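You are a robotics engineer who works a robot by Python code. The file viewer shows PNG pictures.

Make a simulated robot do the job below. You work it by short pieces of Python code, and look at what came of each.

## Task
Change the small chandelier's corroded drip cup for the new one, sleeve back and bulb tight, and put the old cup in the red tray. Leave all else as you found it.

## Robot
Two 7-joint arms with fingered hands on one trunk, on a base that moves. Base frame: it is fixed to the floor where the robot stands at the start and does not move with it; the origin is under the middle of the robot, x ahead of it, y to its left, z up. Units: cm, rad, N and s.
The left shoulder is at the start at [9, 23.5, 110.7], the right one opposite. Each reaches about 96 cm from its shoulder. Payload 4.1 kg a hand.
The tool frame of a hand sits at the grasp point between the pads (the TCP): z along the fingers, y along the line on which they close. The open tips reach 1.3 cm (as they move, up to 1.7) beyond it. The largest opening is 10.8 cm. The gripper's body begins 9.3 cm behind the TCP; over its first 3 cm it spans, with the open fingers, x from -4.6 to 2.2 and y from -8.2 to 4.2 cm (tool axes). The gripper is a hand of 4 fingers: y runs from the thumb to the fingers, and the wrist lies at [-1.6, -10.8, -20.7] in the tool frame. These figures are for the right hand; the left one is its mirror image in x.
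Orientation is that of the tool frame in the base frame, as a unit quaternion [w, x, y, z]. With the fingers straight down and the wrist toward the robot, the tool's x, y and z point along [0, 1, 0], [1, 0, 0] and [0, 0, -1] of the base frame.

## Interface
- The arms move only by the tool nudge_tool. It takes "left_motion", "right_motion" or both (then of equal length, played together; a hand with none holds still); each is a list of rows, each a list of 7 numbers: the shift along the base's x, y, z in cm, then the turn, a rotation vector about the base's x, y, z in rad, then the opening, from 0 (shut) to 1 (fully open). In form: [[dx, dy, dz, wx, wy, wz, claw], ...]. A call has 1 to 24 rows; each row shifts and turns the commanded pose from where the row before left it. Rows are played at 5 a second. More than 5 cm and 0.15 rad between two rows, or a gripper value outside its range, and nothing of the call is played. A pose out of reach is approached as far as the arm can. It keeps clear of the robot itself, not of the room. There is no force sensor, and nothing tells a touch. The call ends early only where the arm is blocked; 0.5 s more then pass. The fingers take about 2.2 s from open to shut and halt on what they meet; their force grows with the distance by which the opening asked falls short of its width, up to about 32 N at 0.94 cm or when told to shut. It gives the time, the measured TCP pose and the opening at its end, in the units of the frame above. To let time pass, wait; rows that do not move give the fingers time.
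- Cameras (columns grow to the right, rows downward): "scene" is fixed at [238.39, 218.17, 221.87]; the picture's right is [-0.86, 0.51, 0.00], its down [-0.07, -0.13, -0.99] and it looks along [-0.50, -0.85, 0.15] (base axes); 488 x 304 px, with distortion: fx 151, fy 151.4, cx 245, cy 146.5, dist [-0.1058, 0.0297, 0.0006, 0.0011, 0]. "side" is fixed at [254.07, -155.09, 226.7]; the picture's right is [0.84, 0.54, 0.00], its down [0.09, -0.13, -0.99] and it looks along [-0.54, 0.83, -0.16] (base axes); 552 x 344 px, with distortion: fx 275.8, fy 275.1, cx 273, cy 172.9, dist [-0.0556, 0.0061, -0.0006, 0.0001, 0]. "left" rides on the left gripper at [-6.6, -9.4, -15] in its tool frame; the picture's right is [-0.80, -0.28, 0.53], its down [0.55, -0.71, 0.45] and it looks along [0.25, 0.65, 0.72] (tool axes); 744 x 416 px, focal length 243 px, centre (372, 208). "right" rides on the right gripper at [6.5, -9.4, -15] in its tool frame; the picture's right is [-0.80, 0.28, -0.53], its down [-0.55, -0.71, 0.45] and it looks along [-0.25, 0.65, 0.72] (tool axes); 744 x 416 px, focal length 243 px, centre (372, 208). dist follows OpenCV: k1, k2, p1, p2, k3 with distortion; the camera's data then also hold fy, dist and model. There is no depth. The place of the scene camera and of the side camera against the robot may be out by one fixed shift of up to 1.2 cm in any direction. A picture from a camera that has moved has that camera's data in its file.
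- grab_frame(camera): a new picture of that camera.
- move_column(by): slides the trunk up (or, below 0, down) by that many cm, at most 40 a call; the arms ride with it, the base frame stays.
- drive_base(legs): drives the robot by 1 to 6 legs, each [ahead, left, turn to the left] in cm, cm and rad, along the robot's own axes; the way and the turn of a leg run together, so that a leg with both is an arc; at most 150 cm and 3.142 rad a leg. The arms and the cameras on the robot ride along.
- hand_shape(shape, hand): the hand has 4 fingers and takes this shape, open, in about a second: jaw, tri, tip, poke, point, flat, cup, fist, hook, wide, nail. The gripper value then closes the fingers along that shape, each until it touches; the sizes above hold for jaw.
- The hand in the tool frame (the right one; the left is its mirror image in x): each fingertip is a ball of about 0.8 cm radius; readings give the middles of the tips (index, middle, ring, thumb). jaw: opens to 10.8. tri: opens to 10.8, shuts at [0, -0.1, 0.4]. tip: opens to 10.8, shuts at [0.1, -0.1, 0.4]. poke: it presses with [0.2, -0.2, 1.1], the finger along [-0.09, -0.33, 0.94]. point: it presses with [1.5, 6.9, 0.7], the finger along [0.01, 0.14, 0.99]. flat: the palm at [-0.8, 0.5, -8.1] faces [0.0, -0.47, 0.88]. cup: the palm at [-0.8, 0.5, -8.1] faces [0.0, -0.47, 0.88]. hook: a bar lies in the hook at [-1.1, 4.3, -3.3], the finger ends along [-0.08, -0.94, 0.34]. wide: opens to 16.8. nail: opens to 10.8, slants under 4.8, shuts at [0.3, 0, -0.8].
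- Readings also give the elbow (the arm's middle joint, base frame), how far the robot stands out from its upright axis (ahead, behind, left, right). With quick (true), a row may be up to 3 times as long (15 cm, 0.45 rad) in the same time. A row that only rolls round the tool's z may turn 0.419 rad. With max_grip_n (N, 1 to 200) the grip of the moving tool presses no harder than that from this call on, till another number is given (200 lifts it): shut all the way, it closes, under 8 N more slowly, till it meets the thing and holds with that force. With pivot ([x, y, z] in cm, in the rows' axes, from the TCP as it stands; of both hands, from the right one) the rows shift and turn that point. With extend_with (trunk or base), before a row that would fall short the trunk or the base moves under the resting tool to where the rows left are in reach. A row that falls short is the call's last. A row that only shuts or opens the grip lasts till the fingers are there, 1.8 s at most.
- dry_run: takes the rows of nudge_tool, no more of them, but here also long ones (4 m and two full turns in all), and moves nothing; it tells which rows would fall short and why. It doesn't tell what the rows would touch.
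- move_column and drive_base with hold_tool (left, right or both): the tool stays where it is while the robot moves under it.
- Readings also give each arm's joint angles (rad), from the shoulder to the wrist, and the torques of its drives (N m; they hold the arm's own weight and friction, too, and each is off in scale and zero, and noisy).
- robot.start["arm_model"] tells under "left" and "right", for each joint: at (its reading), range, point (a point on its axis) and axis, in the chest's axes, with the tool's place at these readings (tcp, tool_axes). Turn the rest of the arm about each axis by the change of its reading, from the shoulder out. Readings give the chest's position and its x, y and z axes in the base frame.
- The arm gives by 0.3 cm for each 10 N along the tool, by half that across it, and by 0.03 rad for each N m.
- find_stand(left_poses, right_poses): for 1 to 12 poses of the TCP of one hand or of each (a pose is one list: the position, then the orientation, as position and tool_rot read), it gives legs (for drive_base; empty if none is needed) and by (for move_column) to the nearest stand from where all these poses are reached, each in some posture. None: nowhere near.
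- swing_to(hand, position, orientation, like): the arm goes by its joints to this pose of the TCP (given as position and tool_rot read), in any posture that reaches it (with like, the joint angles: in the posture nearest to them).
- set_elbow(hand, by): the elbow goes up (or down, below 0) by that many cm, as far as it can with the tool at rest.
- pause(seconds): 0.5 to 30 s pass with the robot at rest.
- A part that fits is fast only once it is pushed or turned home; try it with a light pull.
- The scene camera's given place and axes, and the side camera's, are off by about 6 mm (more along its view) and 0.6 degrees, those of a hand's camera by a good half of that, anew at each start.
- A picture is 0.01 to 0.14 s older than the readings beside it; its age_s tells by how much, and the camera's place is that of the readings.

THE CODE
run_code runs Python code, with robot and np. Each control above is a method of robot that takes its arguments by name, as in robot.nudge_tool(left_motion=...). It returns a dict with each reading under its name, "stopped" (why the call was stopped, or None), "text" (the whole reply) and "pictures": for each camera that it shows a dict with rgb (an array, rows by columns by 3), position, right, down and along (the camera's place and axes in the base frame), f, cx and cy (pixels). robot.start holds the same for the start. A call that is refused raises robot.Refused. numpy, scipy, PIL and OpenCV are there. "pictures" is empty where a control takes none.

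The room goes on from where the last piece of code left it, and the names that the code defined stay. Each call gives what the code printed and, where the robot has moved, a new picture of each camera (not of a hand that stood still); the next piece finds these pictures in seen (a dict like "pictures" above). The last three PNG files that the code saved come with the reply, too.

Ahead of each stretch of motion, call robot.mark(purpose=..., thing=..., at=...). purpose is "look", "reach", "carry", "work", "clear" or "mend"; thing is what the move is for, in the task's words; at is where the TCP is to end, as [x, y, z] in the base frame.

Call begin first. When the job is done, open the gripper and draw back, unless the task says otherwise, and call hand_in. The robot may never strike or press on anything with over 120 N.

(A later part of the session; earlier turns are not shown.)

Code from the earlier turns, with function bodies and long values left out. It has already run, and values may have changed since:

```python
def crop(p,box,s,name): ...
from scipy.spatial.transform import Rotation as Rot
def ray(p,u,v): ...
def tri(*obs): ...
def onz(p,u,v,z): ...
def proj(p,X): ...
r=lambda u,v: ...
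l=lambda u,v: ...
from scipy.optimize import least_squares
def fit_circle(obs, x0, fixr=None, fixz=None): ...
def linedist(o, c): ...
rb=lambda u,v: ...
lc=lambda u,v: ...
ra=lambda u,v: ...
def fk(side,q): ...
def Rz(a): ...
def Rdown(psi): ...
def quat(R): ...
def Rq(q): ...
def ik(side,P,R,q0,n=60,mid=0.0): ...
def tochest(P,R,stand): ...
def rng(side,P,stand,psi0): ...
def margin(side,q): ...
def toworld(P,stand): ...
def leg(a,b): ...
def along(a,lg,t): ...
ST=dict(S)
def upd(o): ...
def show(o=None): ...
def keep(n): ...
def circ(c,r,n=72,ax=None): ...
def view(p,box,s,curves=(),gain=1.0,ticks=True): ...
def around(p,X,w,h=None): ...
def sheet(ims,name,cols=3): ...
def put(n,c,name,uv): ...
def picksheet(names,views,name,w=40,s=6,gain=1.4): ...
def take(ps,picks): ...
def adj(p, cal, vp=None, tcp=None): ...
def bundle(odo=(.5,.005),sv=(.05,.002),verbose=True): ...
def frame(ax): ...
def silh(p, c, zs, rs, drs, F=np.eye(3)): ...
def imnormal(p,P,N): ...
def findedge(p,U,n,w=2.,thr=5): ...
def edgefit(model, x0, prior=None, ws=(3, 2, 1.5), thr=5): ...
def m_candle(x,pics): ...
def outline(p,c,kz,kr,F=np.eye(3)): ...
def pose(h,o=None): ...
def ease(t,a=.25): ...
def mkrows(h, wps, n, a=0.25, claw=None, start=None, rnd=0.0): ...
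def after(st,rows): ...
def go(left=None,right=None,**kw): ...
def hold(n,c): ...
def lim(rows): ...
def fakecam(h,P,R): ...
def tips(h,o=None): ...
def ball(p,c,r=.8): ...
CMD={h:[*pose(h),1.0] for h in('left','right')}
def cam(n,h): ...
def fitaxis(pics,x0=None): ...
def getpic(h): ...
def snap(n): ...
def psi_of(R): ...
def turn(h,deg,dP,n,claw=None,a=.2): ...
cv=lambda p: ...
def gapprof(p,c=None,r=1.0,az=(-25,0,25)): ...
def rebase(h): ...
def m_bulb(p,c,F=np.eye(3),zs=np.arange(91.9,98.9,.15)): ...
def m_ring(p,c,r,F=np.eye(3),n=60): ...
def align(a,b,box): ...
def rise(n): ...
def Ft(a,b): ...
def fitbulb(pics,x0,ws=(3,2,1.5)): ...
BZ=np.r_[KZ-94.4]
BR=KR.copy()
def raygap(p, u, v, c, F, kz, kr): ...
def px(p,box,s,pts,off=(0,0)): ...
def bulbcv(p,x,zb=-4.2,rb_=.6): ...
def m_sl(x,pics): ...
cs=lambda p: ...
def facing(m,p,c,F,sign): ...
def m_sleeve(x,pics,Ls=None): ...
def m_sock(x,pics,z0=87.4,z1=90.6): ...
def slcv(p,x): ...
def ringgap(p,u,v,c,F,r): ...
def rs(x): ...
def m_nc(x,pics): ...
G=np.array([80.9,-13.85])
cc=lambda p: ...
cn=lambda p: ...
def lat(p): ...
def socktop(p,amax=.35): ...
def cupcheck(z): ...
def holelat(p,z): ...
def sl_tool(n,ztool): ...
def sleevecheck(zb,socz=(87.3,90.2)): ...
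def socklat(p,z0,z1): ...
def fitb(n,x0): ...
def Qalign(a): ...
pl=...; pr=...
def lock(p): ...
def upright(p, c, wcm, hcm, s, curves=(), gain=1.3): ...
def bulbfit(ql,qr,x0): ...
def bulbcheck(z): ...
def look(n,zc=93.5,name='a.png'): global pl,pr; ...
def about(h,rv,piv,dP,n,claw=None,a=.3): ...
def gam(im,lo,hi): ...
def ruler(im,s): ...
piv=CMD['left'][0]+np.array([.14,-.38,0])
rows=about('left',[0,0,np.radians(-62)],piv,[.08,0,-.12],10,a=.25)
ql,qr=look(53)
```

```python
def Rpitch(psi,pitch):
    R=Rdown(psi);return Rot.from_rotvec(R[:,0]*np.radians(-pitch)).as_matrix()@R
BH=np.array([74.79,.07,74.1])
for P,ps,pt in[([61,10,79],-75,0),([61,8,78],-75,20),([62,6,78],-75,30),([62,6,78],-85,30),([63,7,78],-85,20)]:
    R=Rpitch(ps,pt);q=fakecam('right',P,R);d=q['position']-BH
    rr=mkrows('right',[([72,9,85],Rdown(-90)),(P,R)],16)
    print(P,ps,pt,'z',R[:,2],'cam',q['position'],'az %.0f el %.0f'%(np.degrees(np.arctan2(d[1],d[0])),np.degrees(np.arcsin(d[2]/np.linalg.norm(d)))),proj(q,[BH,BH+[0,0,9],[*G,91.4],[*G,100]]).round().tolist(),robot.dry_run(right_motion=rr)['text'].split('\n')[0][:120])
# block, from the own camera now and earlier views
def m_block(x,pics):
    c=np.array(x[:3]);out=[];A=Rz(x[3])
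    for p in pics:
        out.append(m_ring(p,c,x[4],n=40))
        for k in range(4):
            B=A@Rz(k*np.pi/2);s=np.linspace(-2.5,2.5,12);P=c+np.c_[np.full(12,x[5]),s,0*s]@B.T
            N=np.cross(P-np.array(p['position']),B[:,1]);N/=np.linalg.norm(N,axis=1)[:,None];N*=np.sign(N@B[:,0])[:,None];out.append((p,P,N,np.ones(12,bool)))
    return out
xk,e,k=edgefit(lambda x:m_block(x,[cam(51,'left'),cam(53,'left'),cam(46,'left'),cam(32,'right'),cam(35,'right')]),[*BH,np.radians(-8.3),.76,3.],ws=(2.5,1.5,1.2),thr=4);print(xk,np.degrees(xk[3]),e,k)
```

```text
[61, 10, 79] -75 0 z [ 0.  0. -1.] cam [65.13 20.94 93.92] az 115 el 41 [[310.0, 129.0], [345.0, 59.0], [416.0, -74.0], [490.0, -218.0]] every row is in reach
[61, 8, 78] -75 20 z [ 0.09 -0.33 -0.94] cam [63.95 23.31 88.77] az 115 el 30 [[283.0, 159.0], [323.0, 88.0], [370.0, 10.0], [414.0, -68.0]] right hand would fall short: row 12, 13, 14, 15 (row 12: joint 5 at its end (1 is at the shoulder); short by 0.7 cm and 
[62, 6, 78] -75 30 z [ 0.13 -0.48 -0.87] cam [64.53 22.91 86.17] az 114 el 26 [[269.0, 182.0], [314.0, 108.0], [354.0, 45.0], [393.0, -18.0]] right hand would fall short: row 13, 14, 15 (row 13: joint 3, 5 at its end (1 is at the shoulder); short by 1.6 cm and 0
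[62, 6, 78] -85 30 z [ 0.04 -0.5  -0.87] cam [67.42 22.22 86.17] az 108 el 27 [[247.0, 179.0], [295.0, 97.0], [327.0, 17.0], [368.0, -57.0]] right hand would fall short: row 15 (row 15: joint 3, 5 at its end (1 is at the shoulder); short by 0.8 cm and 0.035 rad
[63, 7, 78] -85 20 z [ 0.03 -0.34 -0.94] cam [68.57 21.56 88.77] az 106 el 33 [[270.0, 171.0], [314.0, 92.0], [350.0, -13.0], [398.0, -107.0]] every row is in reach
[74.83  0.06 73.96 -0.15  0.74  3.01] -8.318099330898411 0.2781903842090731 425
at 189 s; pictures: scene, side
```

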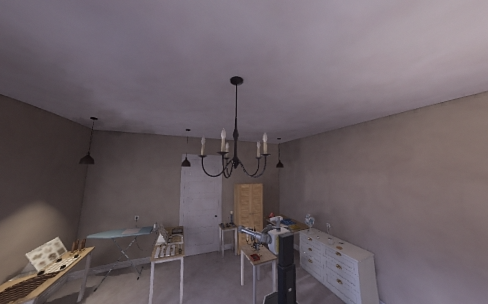

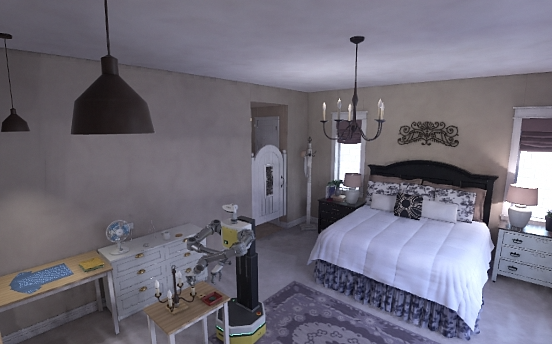

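```python
BH=np.array([74.83,.06,74.0])
robot.mark(purpose='mend',thing='bulb slipped in the fingers: make room at the holder block',at=[62.,6.5,78.5])
rr=mkrows('right',[([72,9,86],Rdown(-92)),([62,6.5,78.5],Rpitch(-85,20))],16,rnd=3);print(lim(rr))
t=robot.dry_run(right_motion=rr)['text'];print(t)
RL=Rdown(-162);bb_=np.array([-.1,.4,1.1])
TL=np.array([BH[0],BH[1],0])-RL@bb_;TL[2]=76.4;TL[:2]-=[.05,-.15]
rl=mkrows('left',[(CMD['left'][0]+[-1,2,1],CMD['left'][1]),([76,-1.5,94],RL),([TL[0],TL[1],86],RL),(TL,RL)],24,a=.35,rnd=2);print(lim(rl),TL)
t2=robot.dry_run(left_motion=rl)['text'];print(t2)
if t.startswith('every') and t2.startswith('every'):
    o=go(None,rr)
    pl,pr=snap(54)
    robot.mark(purpose='mend',thing='bulb into the holder block for a new grip',at=[float(TL[0]),float(TL[1]),75.5])
    o=go(rl);print(ST['left_fingertips'])
    pl,pr=snap(55)
    sheet([upright(pr,BH+[0,0,4],12,15,60,[ball(pr,c) for c in tips('left')[[0,1,3]]]+[circ(BH,.75)],1.7),view(pl,(280,170,480,350),4.5,[ball(pl,c) for c in tips('left')[[0,1,3]]]+[circ(BH,.75)],1.7)],'a.png',2)
```

```text
(np.float64(2.32), np.float64(0.067))
every row is in reach
right fingertips at the last pose, as now bent (base frame): [[63.2, 3.7, 79.0], [61.2, 3.5, 79.0], [59.0, 9.0, 83.8], [61.4, 9.4, 77.0]]
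(np.float64(1.99), np.float64(0.016)) [75.19  0.24 76.4 ]
left hand would fall short: row 16, 20, 21, 22, 23 (row 16: the arm would meet the other arm; short by 0.8 cm and 0.0 rad; the last pose is in reach with the trunk moved by -5.0 cm; with extend_with the robot looks for a place from which the rows are in reach)
left fingertips at the last pose, as now bent (base frame): [[73.8, 0.7, 76.0], [74.7, -1.2, 76.1], [76.5, -2.3, 83.5], [76.0, 0.5, 76.2]]
at 189 s; pictures: scene, side
```

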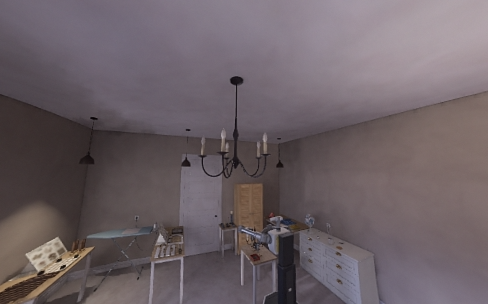

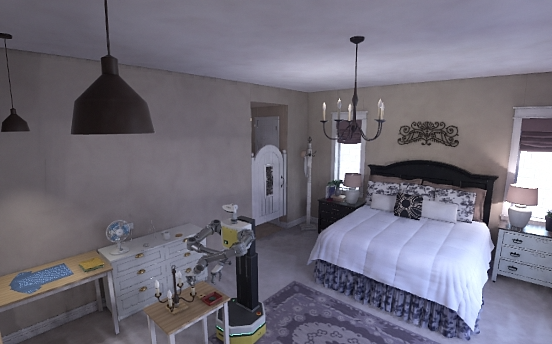

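```python
o=go(None,rr)
pl,pr=snap(54)
t2=robot.dry_run(left_motion=rl)['text'];print(t2)
if t2.startswith('every'):
    robot.mark(purpose='mend',thing='bulb into the holder block for a new grip',at=[float(TL[0]),float(TL[1]),75.5])
    o=go(rl);print(ST['left_fingertips'])
    pl,pr=snap(55)
    sheet([upright(pr,BH+[0,0,4],12,15,60,[ball(pr,c) for c in tips('left')[[0,1,3]]]+[circ(BH,.75)],1.7),view(pl,(280,170,480,350),4.5,[ball(pl,c) for c in tips('left')[[0,1,3]]]+[circ(BH,.75)],1.7)],'a.png',2)
```

```text
right meas-cmd [-0.01  0.22  0.05] [ 0.06  0.01 -0.35]
t 192.5 stopped None
  left [81.2, -13.6, 94.18] psi -167.1 z [0.013, 0.0, -1.0] w 1.11 q [1.545, 0.944, -1.67, 1.768, 1.843, -0.574, -0.293]
  right [61.99, 6.72, 78.55] psi -85.3 z [0.028, -0.34, -0.94] w 4.45 q [1.752, 0.03, -2.555, 2.196, -2.862, 1.571, -0.117]
every row is in reach
left fingertips at the last pose, as now bent (base frame): [[73.8, 0.6, 76.0], [74.7, -1.2, 76.1], [76.5, -2.3, 83.5], [76.1, 0.5, 76.3]]
left meas-cmd [ 0.06 -0.14  0.04] [-0.25  0.04 -0.18]
t 197.8 stopped None
  left [75.25, 0.1, 76.44] psi -162.2 z [-0.001, -0.004, -1.0] w 1.13 q [1.087, 0.792, -1.717, 1.937, 0.611, -0.515, 0.653]
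  right [61.88, 6.73, 78.35] psi -85.3 z [0.028, -0.34, -0.94] w 4.45 q [1.74, 0.028, -2.56, 2.182, -2.866, 1.569, -0.12]
[[-0.82, 1.03, 0.4], [0.99, 0.75, 0.29], [2.71, -0.55, -7.11], [-0.08, -0.85, 0.06]]
at 198 s; pictures: scene, right, left, side, a.png
```

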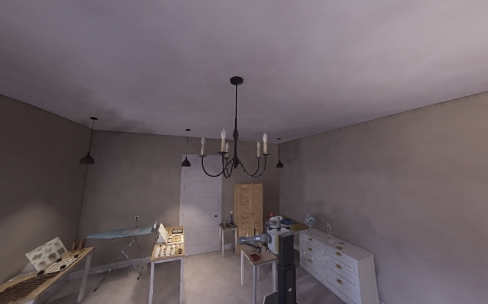

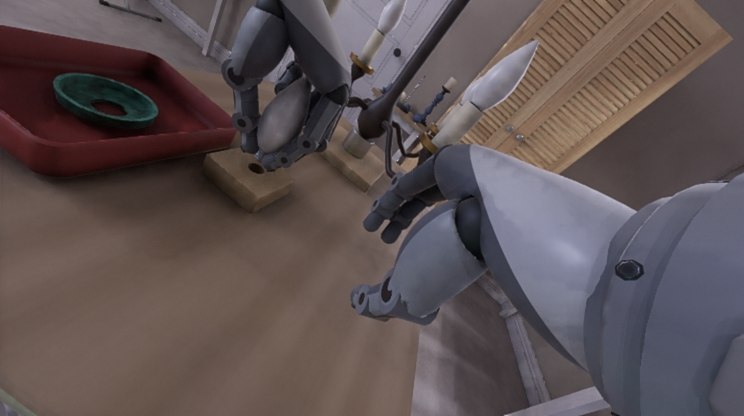

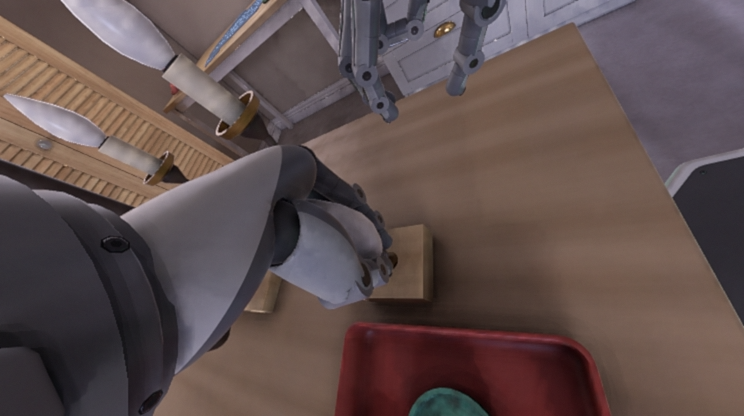

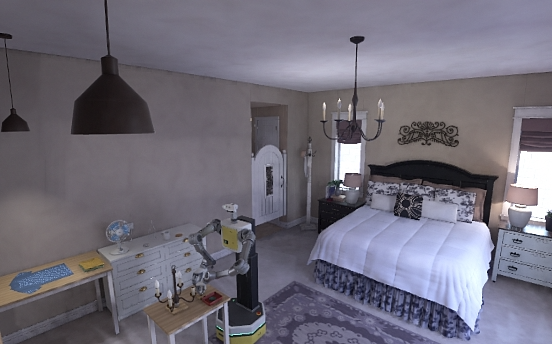

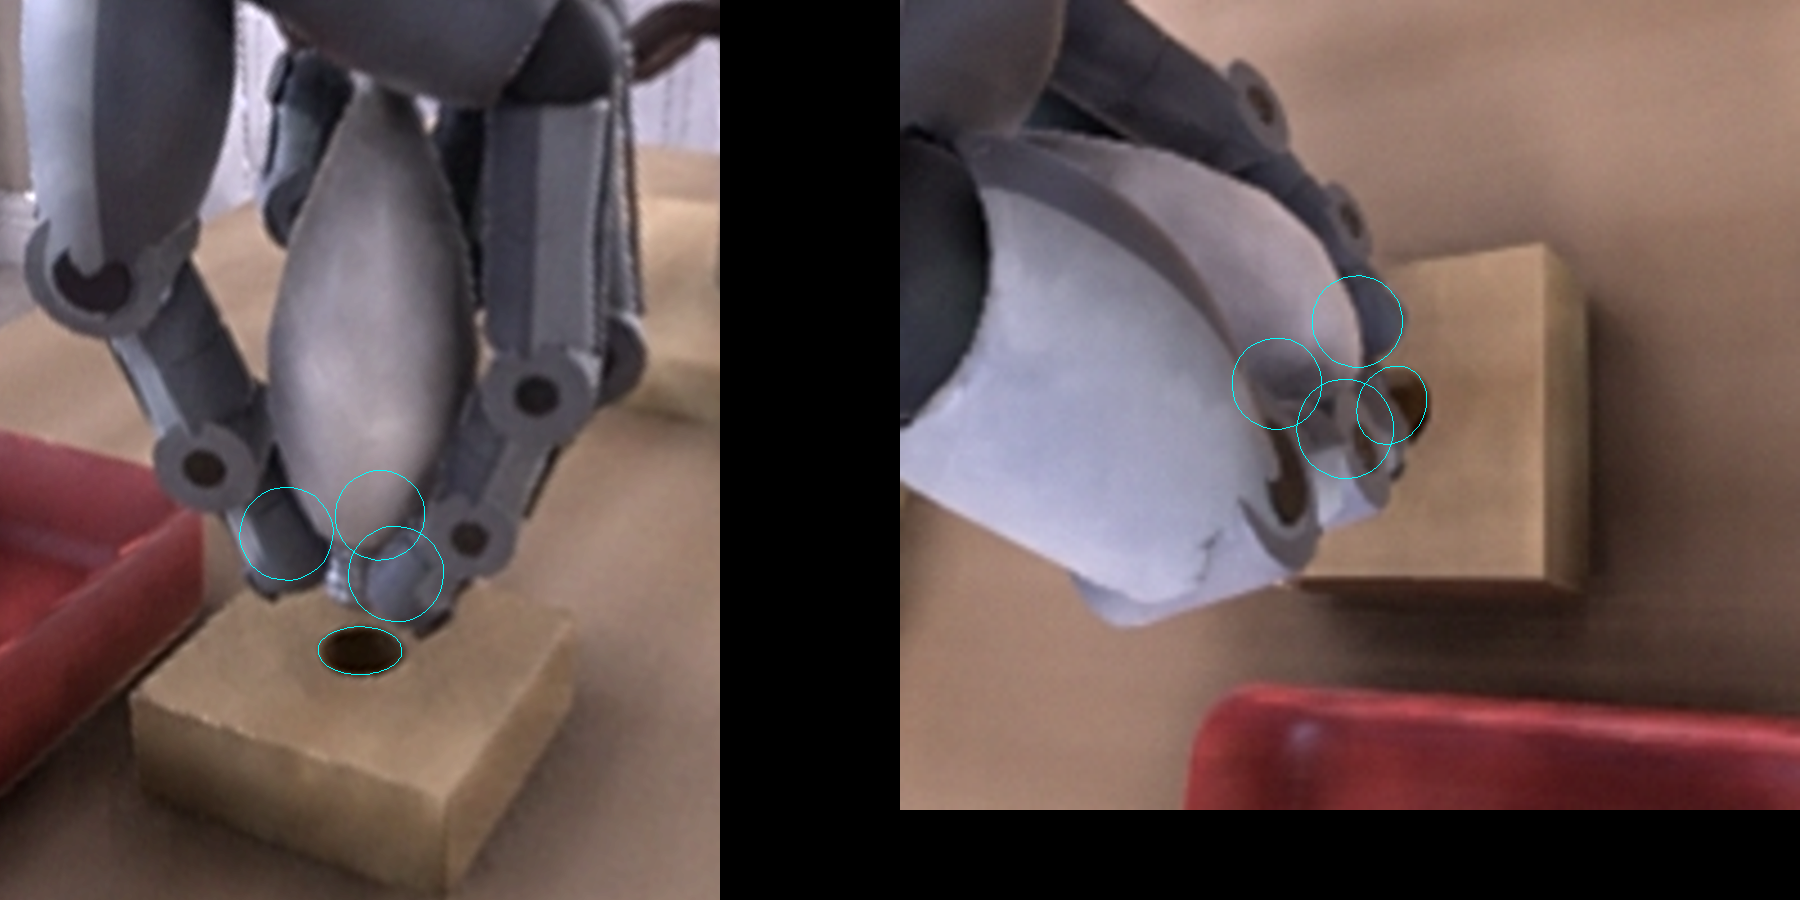

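```python
P,R,c=CMD['left'];yh=R[:,1];rv=np.cross(yh,[0,0,1.])*np.radians(2.3)
print(Rot.from_rotvec(rv).as_matrix()@(np.array([0,0,1.])+yh*.04))
rows=about('left',rv,P+R@[0,.35,1.1],[*(yh[:2]*.03),-.88],6)
o=go(rows);print(ST['left_fingertips'],ST['left_joint torques'])
pl,pr=snap(56)
def blk(name='a.png',zc=3):
    sheet([upright(pr,BH+[0,0,zc],9,12,75,[circ(BH,.75),[BH-[0,0,1],BH+[0,0,9]]],1.8),upright(pl,BH+[0,0,zc],9,12,75,[circ(BH,.75),[BH-[0,0,1],BH+[0,0,9]]],1.8)],name,2)
blk()
```

```text
[0. 0. 1.]
left meas-cmd [-0.01 -0.09  0.01] [-0.13 -0.02 -0.09]
t 199.5 stopped None
  left [75.19, 0.15, 75.52] psi -162.1 z [-0.038, -0.015, -0.999] w 1.06 q [1.037, 0.794, -1.693, 1.916, 0.564, -0.48, 0.648]
  right [61.89, 6.73, 78.35] psi -85.3 z [0.028, -0.34, -0.94] w 4.45 q [1.74, 0.028, -2.56, 2.182, -2.866, 1.569, -0.12]
[[-0.82, 1.03, 0.4], [0.99, 0.75, 0.29], [2.71, -0.55, -7.11], [-0.14, -1.08, 0.04]] [18.13, 7.53, 7.46, 4.11, -0.85, 0.67, 0.15]
at 200 s; pictures: scene, left, side, a.png
```

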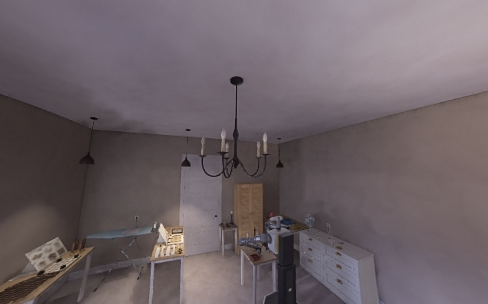

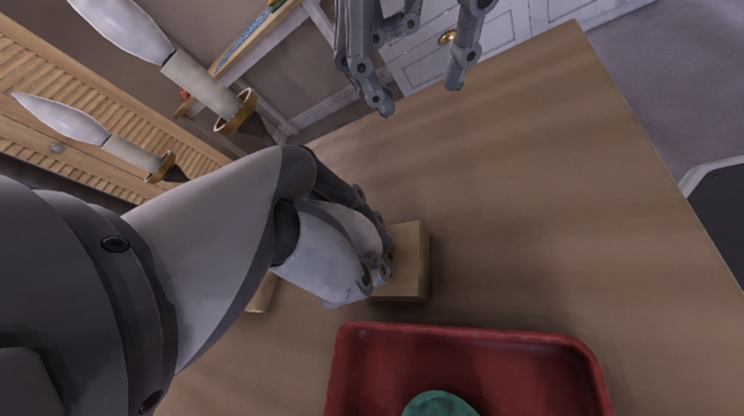

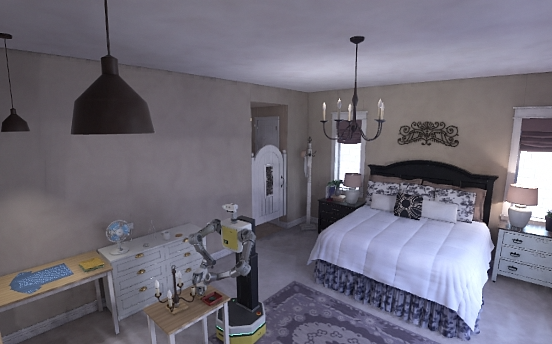

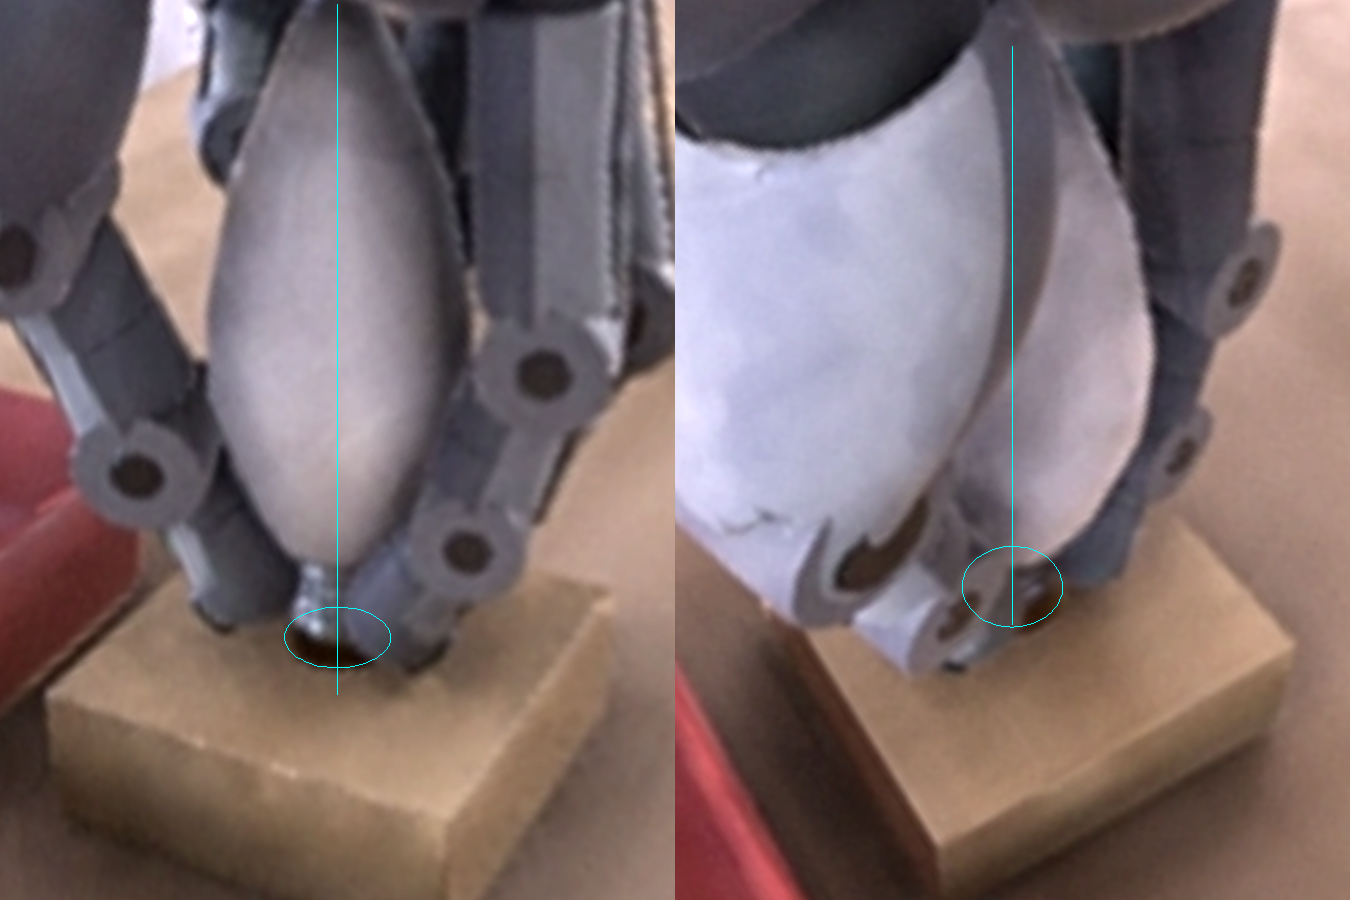

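```python
o=go(hold(1,.12));print(ST['left_fingertips'],ST['left_joint torques'])
pl,pr=snap(57);blk()
```

```text
left meas-cmd [-0.01 -0.1   0.01] [-0.13 -0.02 -0.09]
t 200.2 stopped None
  left [75.19, 0.14, 75.52] psi -162.1 z [-0.038, -0.015, -0.999] w 1.26 q [1.037, 0.794, -1.693, 1.916, 0.564, -0.48, 0.648]
  right [61.89, 6.73, 78.35] psi -85.3 z [0.028, -0.34, -0.94] w 4.45 q [1.74, 0.028, -2.56, 2.182, -2.866, 1.569, -0.12]
[[-0.98, 1.32, 0.36], [1.03, 1.03, 0.31], [2.71, -0.55, -7.11], [-0.14, -1.13, 0.14]] [17.98, 7.18, 7.11, 4.46, -0.84, 0.6, 0.2]
at 200 s; pictures: scene, side, a.png
```

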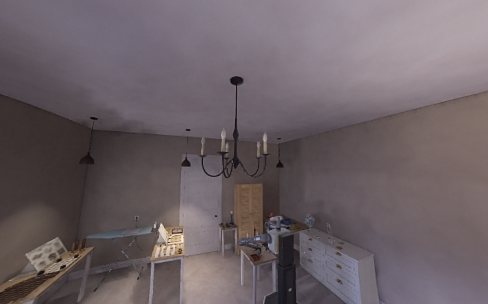

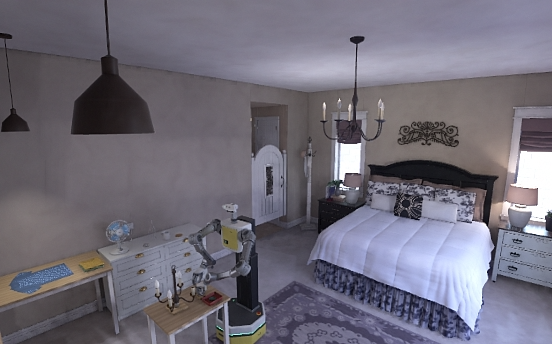

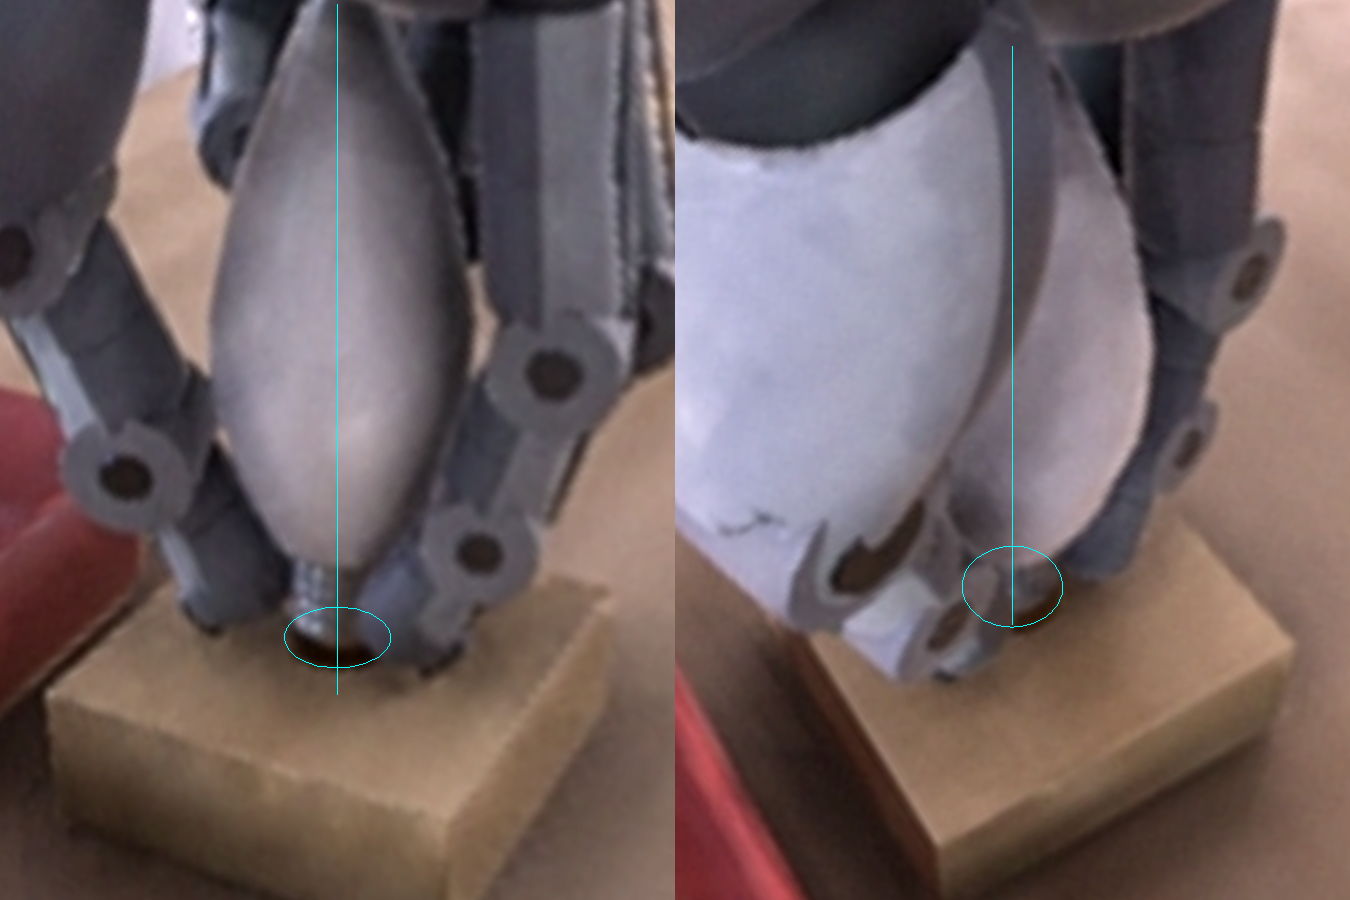

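```python
o=go(hold(1,.16));print(ST['left_fingertips'],ST['left_joint torques'])
pl,pr=snap(58);blk()
```

```text
left meas-cmd [-0.01 -0.1   0.01] [-0.13 -0.02 -0.09]
t 200.7 stopped None
  left [75.19, 0.14, 75.52] psi -162.1 z [-0.038, -0.015, -0.999] w 1.67 q [1.037, 0.794, -1.693, 1.916, 0.564, -0.48, 0.648]
  right [61.89, 6.73, 78.35] psi -85.3 z [0.028, -0.34, -0.94] w 4.45 q [1.74, 0.028, -2.56, 2.182, -2.866, 1.569, -0.12]
[[-0.92, 1.52, 0.41], [0.93, 1.23, 0.32], [2.71, -0.55, -7.11], [0.07, -1.36, 0.22]] [17.85, 6.15, 6.62, 4.33, -0.8, 0.61, 0.2]
at 201 s; pictures: scene, left, side, a.png
```

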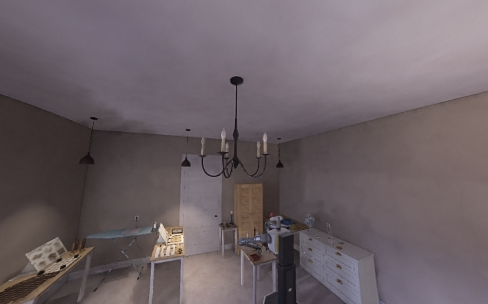

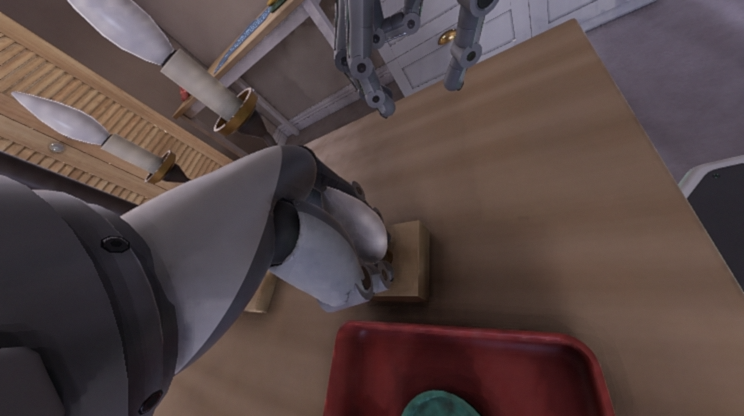

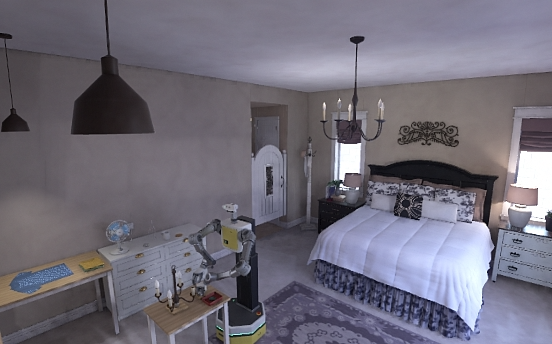

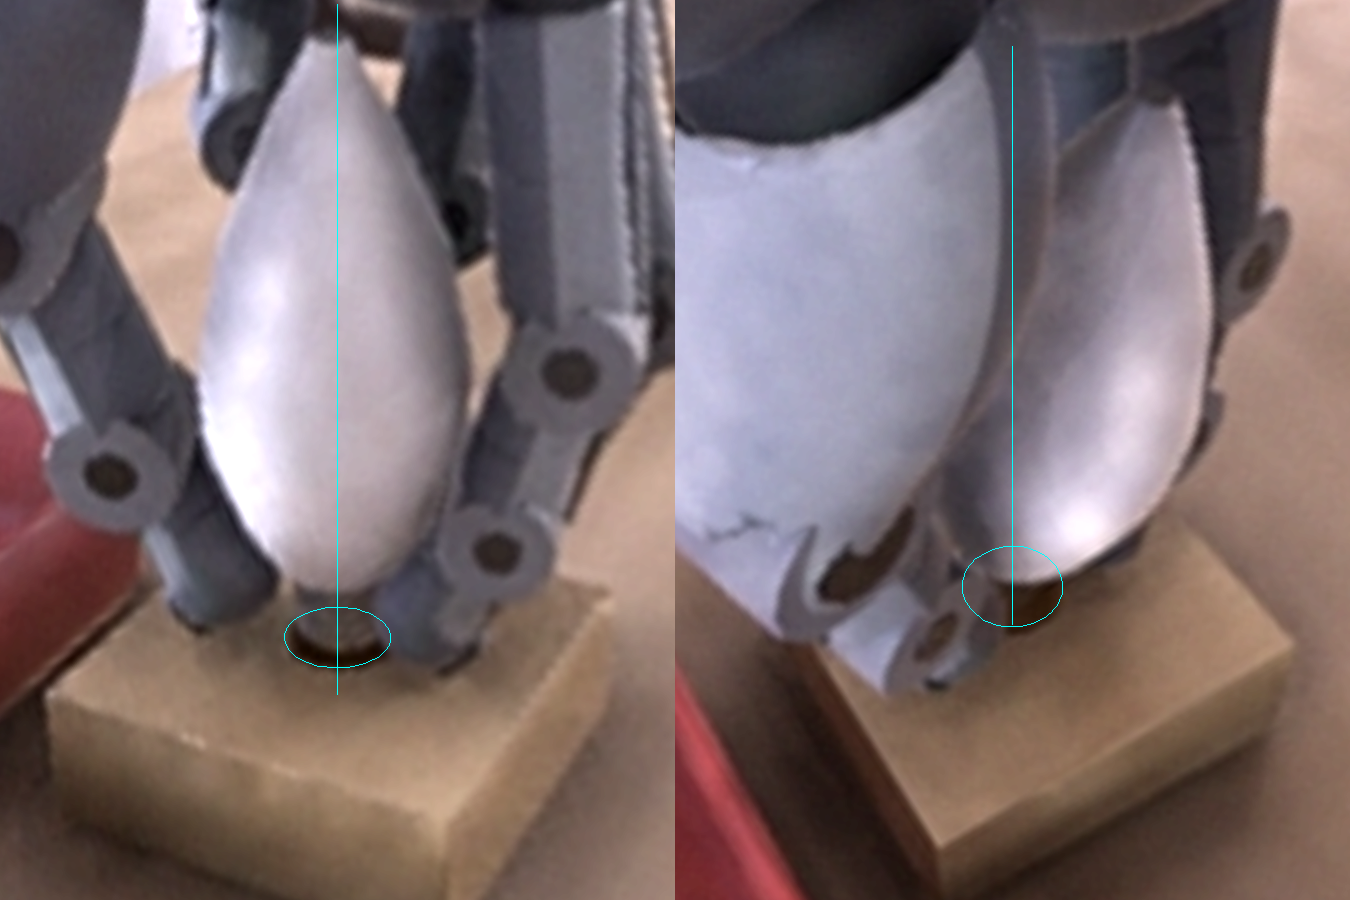

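```python
o=robot.grab_frame(camera='right');print(o['clock'],o['left_fingertips'])
pl,pr=snap(59);blk()
```

```text
Traceback (most recent call last):
  File "code85", line 2, in <module>
    o=robot.grab_frame(camera='right');print(o['clock'],o['left_fingertips'])
                                             ~^^^^^^^^^
KeyError: 'clock'
at 201 s; pictures: none, as the robot has not moved
```

```python
pl,pr=snap(59);blk()
sheet([upright(cam(n,'right'),BH+[0,0,.8],4,4,150,(),2.4) for n in(57,58,59)],'b.png',3)
```

```text
at 201 s; pictures: a.png, b.png
```

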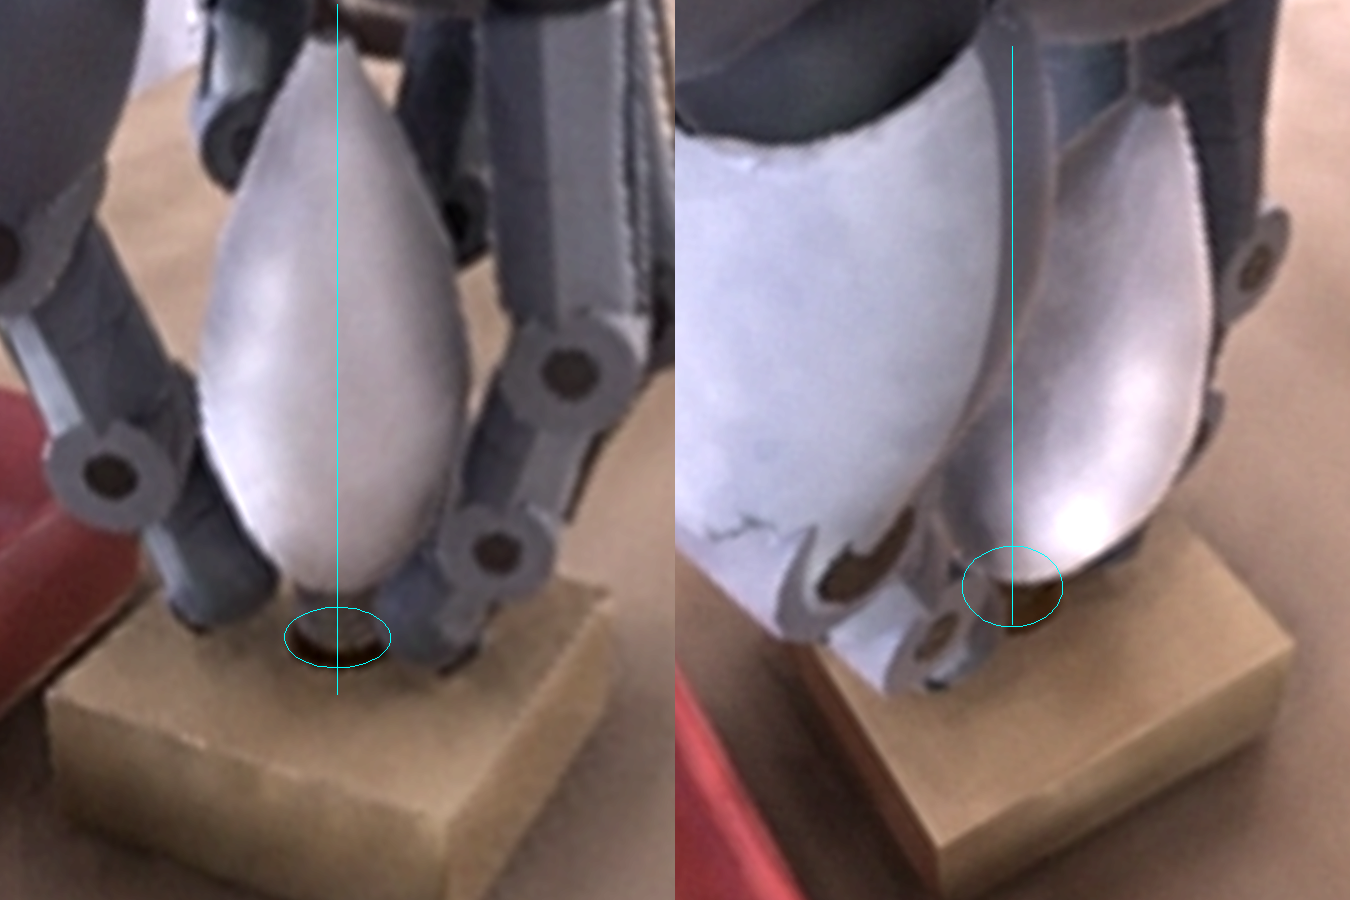

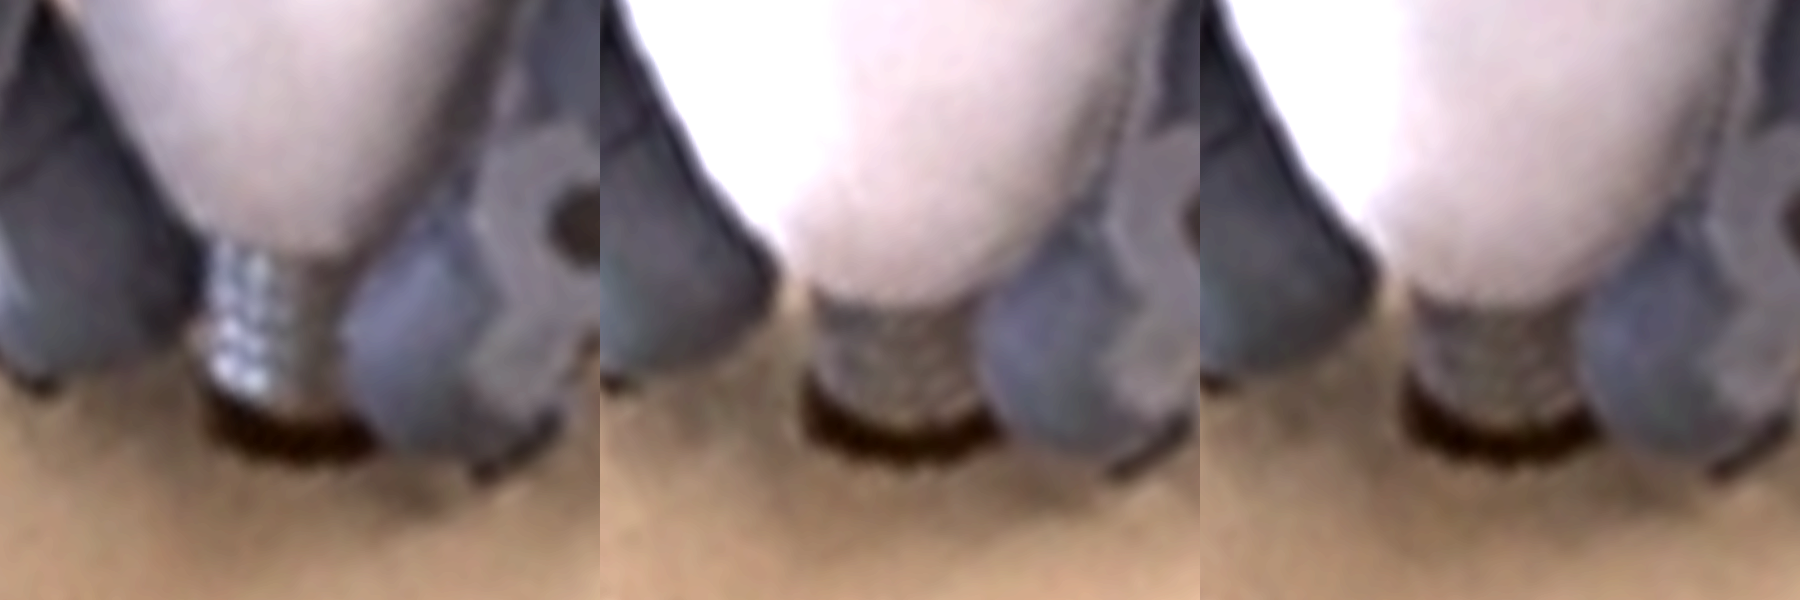

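```python
def unup(p,c,wcm,hcm,s,pts,ox=0,oy=0):
    C=np.array(p['position']);d=np.array(c)-C;d/=np.linalg.norm(d);r_=np.cross(d,[0,0,1]);r_/=np.linalg.norm(r_);u=np.cross(r_,d);W,Hh=int(wcm*s),int(hcm*s)
    return [(p,*proj(p,np.array(c)+(a-ox-W/2)/s*r_+(Hh/2-(b-oy))/s*u)[0]) for a,b in pts]
def lockblk(p,sel=None):
    n,w=np.cross([0,0,1],BH-p['position'])[:2],None;n/=np.linalg.norm(n)
    x,e,k=edgefit(lambda x:m_block([*(BH[:2]+x[0]*n),x[1],np.radians(-8.3),.75,3.0],[p]),[0,74.],ws=(2.5,1.5,1.2),thr=4)
    q=dict(p);q['position']=np.array(p['position'])-[*(x[0]*n),x[1]-74.];return q,x,e
(kl,xl,el),(kr,xr,er)=lockblk(pl),lockblk(pr);print(xl,el,xr,er)
c_=BH+[0,0,3]
def swap(obs,q):return [(q,u,v) for _,u,v in obs]
gR=swap(unup(pr,c_,9,12,75,[(285,85),(240,185),(210,290),(199,385),(215,470),(250,545),(375,85),(425,190),(457,280),(470,370),(458,470),(425,540)]),kr)
gL=swap(unup(pl,c_,9,12,75,[(1110,115),(1065,155),(1190,130),(1207,220),(1213,320),(1202,420),(1175,495),(1135,545),(1080,575),(1035,582)],675),kl)
tp=swap(unup(pr,c_,9,12,75,[(328,36)]),kr)+swap(unup(pl,c_,9,12,75,[(1155,95)],675),kl)
bs=swap(unup(pr,BH+[0,0,.8],4,4,150,[(1410,310),(1412,360)],1200),kr);be=swap(unup(pr,BH+[0,0,.8],4,4,150,[(1440,405),(1500,425),(1560,412)],1200),kr)
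def rs(x):
    F=Ft(x[3],x[4]);c=x[:3];T=c+F[:,2]*4.9
    return np.r_[[raygap(*e,c,F,BZ,BR-x[5]) for e in gR+gL],np.concatenate([np.cross(T-ray(*e)[0],ray(*e)[1]) for e in tp]),[raygap(*e,c,F,[-6,-2.],[.6,.6]) for e in bs],[.5*ringgap(*e,c+F[:,2]*-4.3,F,.57) for e in be]]
o=least_squares(rs,[74.6,.7,78.3,-.05,.2,0]);x=o.x;F=Ft(x[3],x[4]);print(x,np.degrees(x[3:5]),np.round(o.fun,2))
P,R=pose('left');end=x[:3]-4.3*F[:,2];print('end-hole',end-BH,'in tool: end',R.T@(end-P),'belly',R.T@(x[:3]-P),'axis',R.T@F[:,2])
cvb=lambda q:outline(q,x[:3],BZ,BR,F)+[circ(end,.6,36,F),circ(BH,.75)]
sheet([upright(q,c_,9,12,75,cvb(q),1.8) for q in(kr,kl)],'a.png',2)
```

```text
[-0.01 73.82] 0.2454666350837362 [-0.07 73.95] 0.14359999905439993
[74.69  0.75 78.42 -0.06  0.21  0.01] [-3.27 11.77] [-0.01 -0.02 -0.04 -0.02 -0.01  0.07 -0.03 -0.05 -0.03 -0.03  0.01  0.05  0.04  0.04  0.05  0.04 -0.   -0.01  0.02  0.06  0.01 -0.15  0.04  0.01  0.02 -0.06
  0.02  0.04  0.02  0.02  0.01  0.01  0.02]
end-hole [ 0.1  -0.17  0.22] in tool: end [0.16 0.27 1.31] belly [-0.73  0.4  -2.89] axis [-0.21  0.03 -0.98]
at 201 s; pictures: a.png
```

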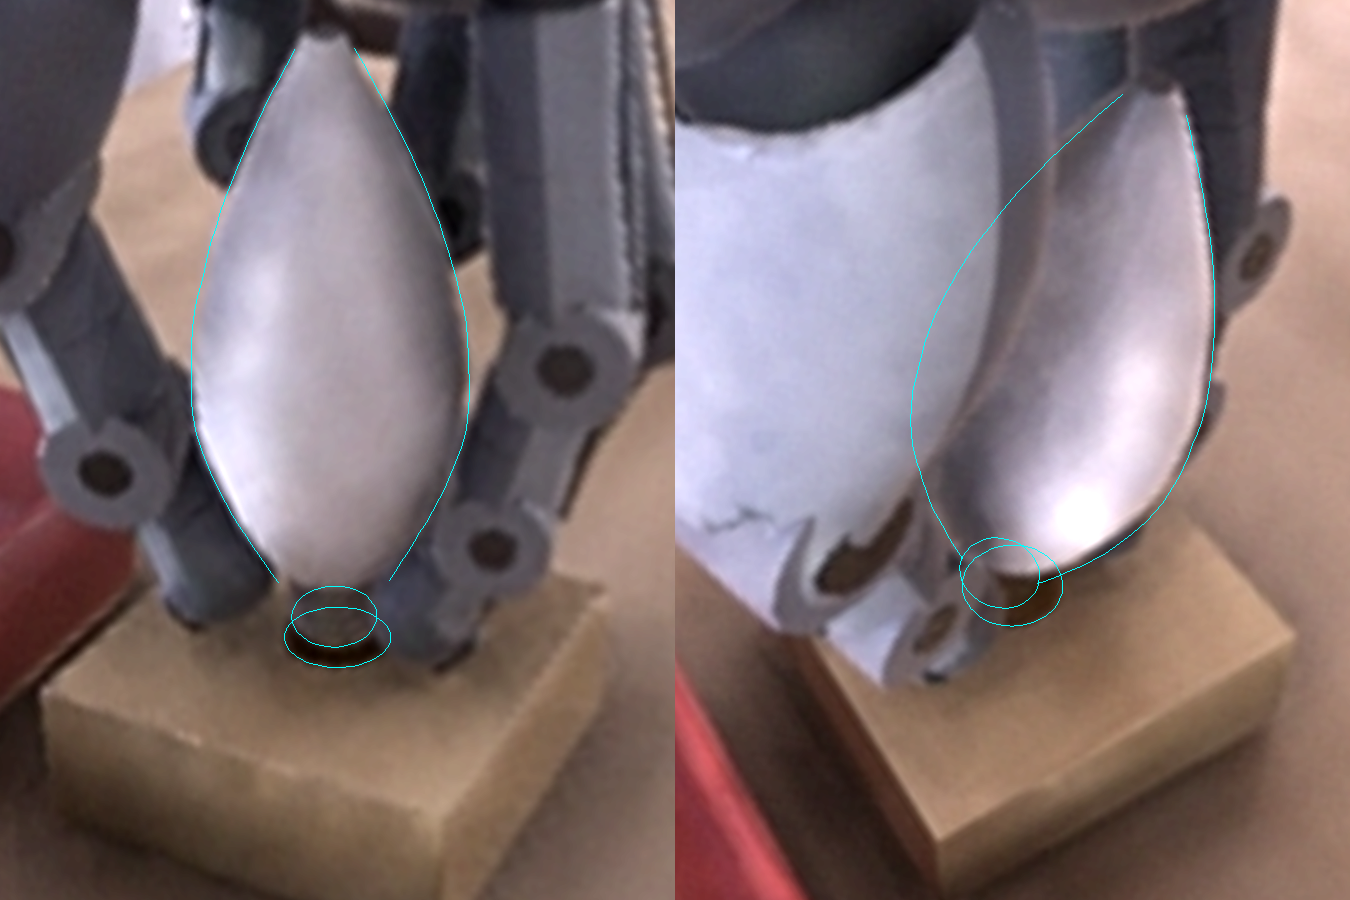

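```python
import inspect
pl,pr=snap(60)
blk()
print(CMD)
print(pose('left'))
print(tips('left'))
```

```text
{'left': [array([75.2 ,  0.24, 75.51]), array([[ 0.31, -0.95, -0.04],
       [-0.95, -0.31, -0.01],
       [ 0.  ,  0.04, -1.  ]]), 0.16], 'right': [array([62. ,  6.5, 78.5]), array([[ 1.  ,  0.08,  0.03],
       [ 0.09, -0.94, -0.34],
       [-0.  ,  0.34, -0.94]]), 0.42]}
(array([75.19,  0.14, 75.52]), array([[ 0.31, -0.95, -0.04],
       [-0.95, -0.31, -0.01],
       [ 0.  ,  0.04, -1.  ]]))
[[73.45  0.54 75.17]
 [74.29 -1.13 75.25]
 [76.82 -2.17 82.61]
 [76.5   0.49 75.25]]
at 201 s; pictures: a.png
```

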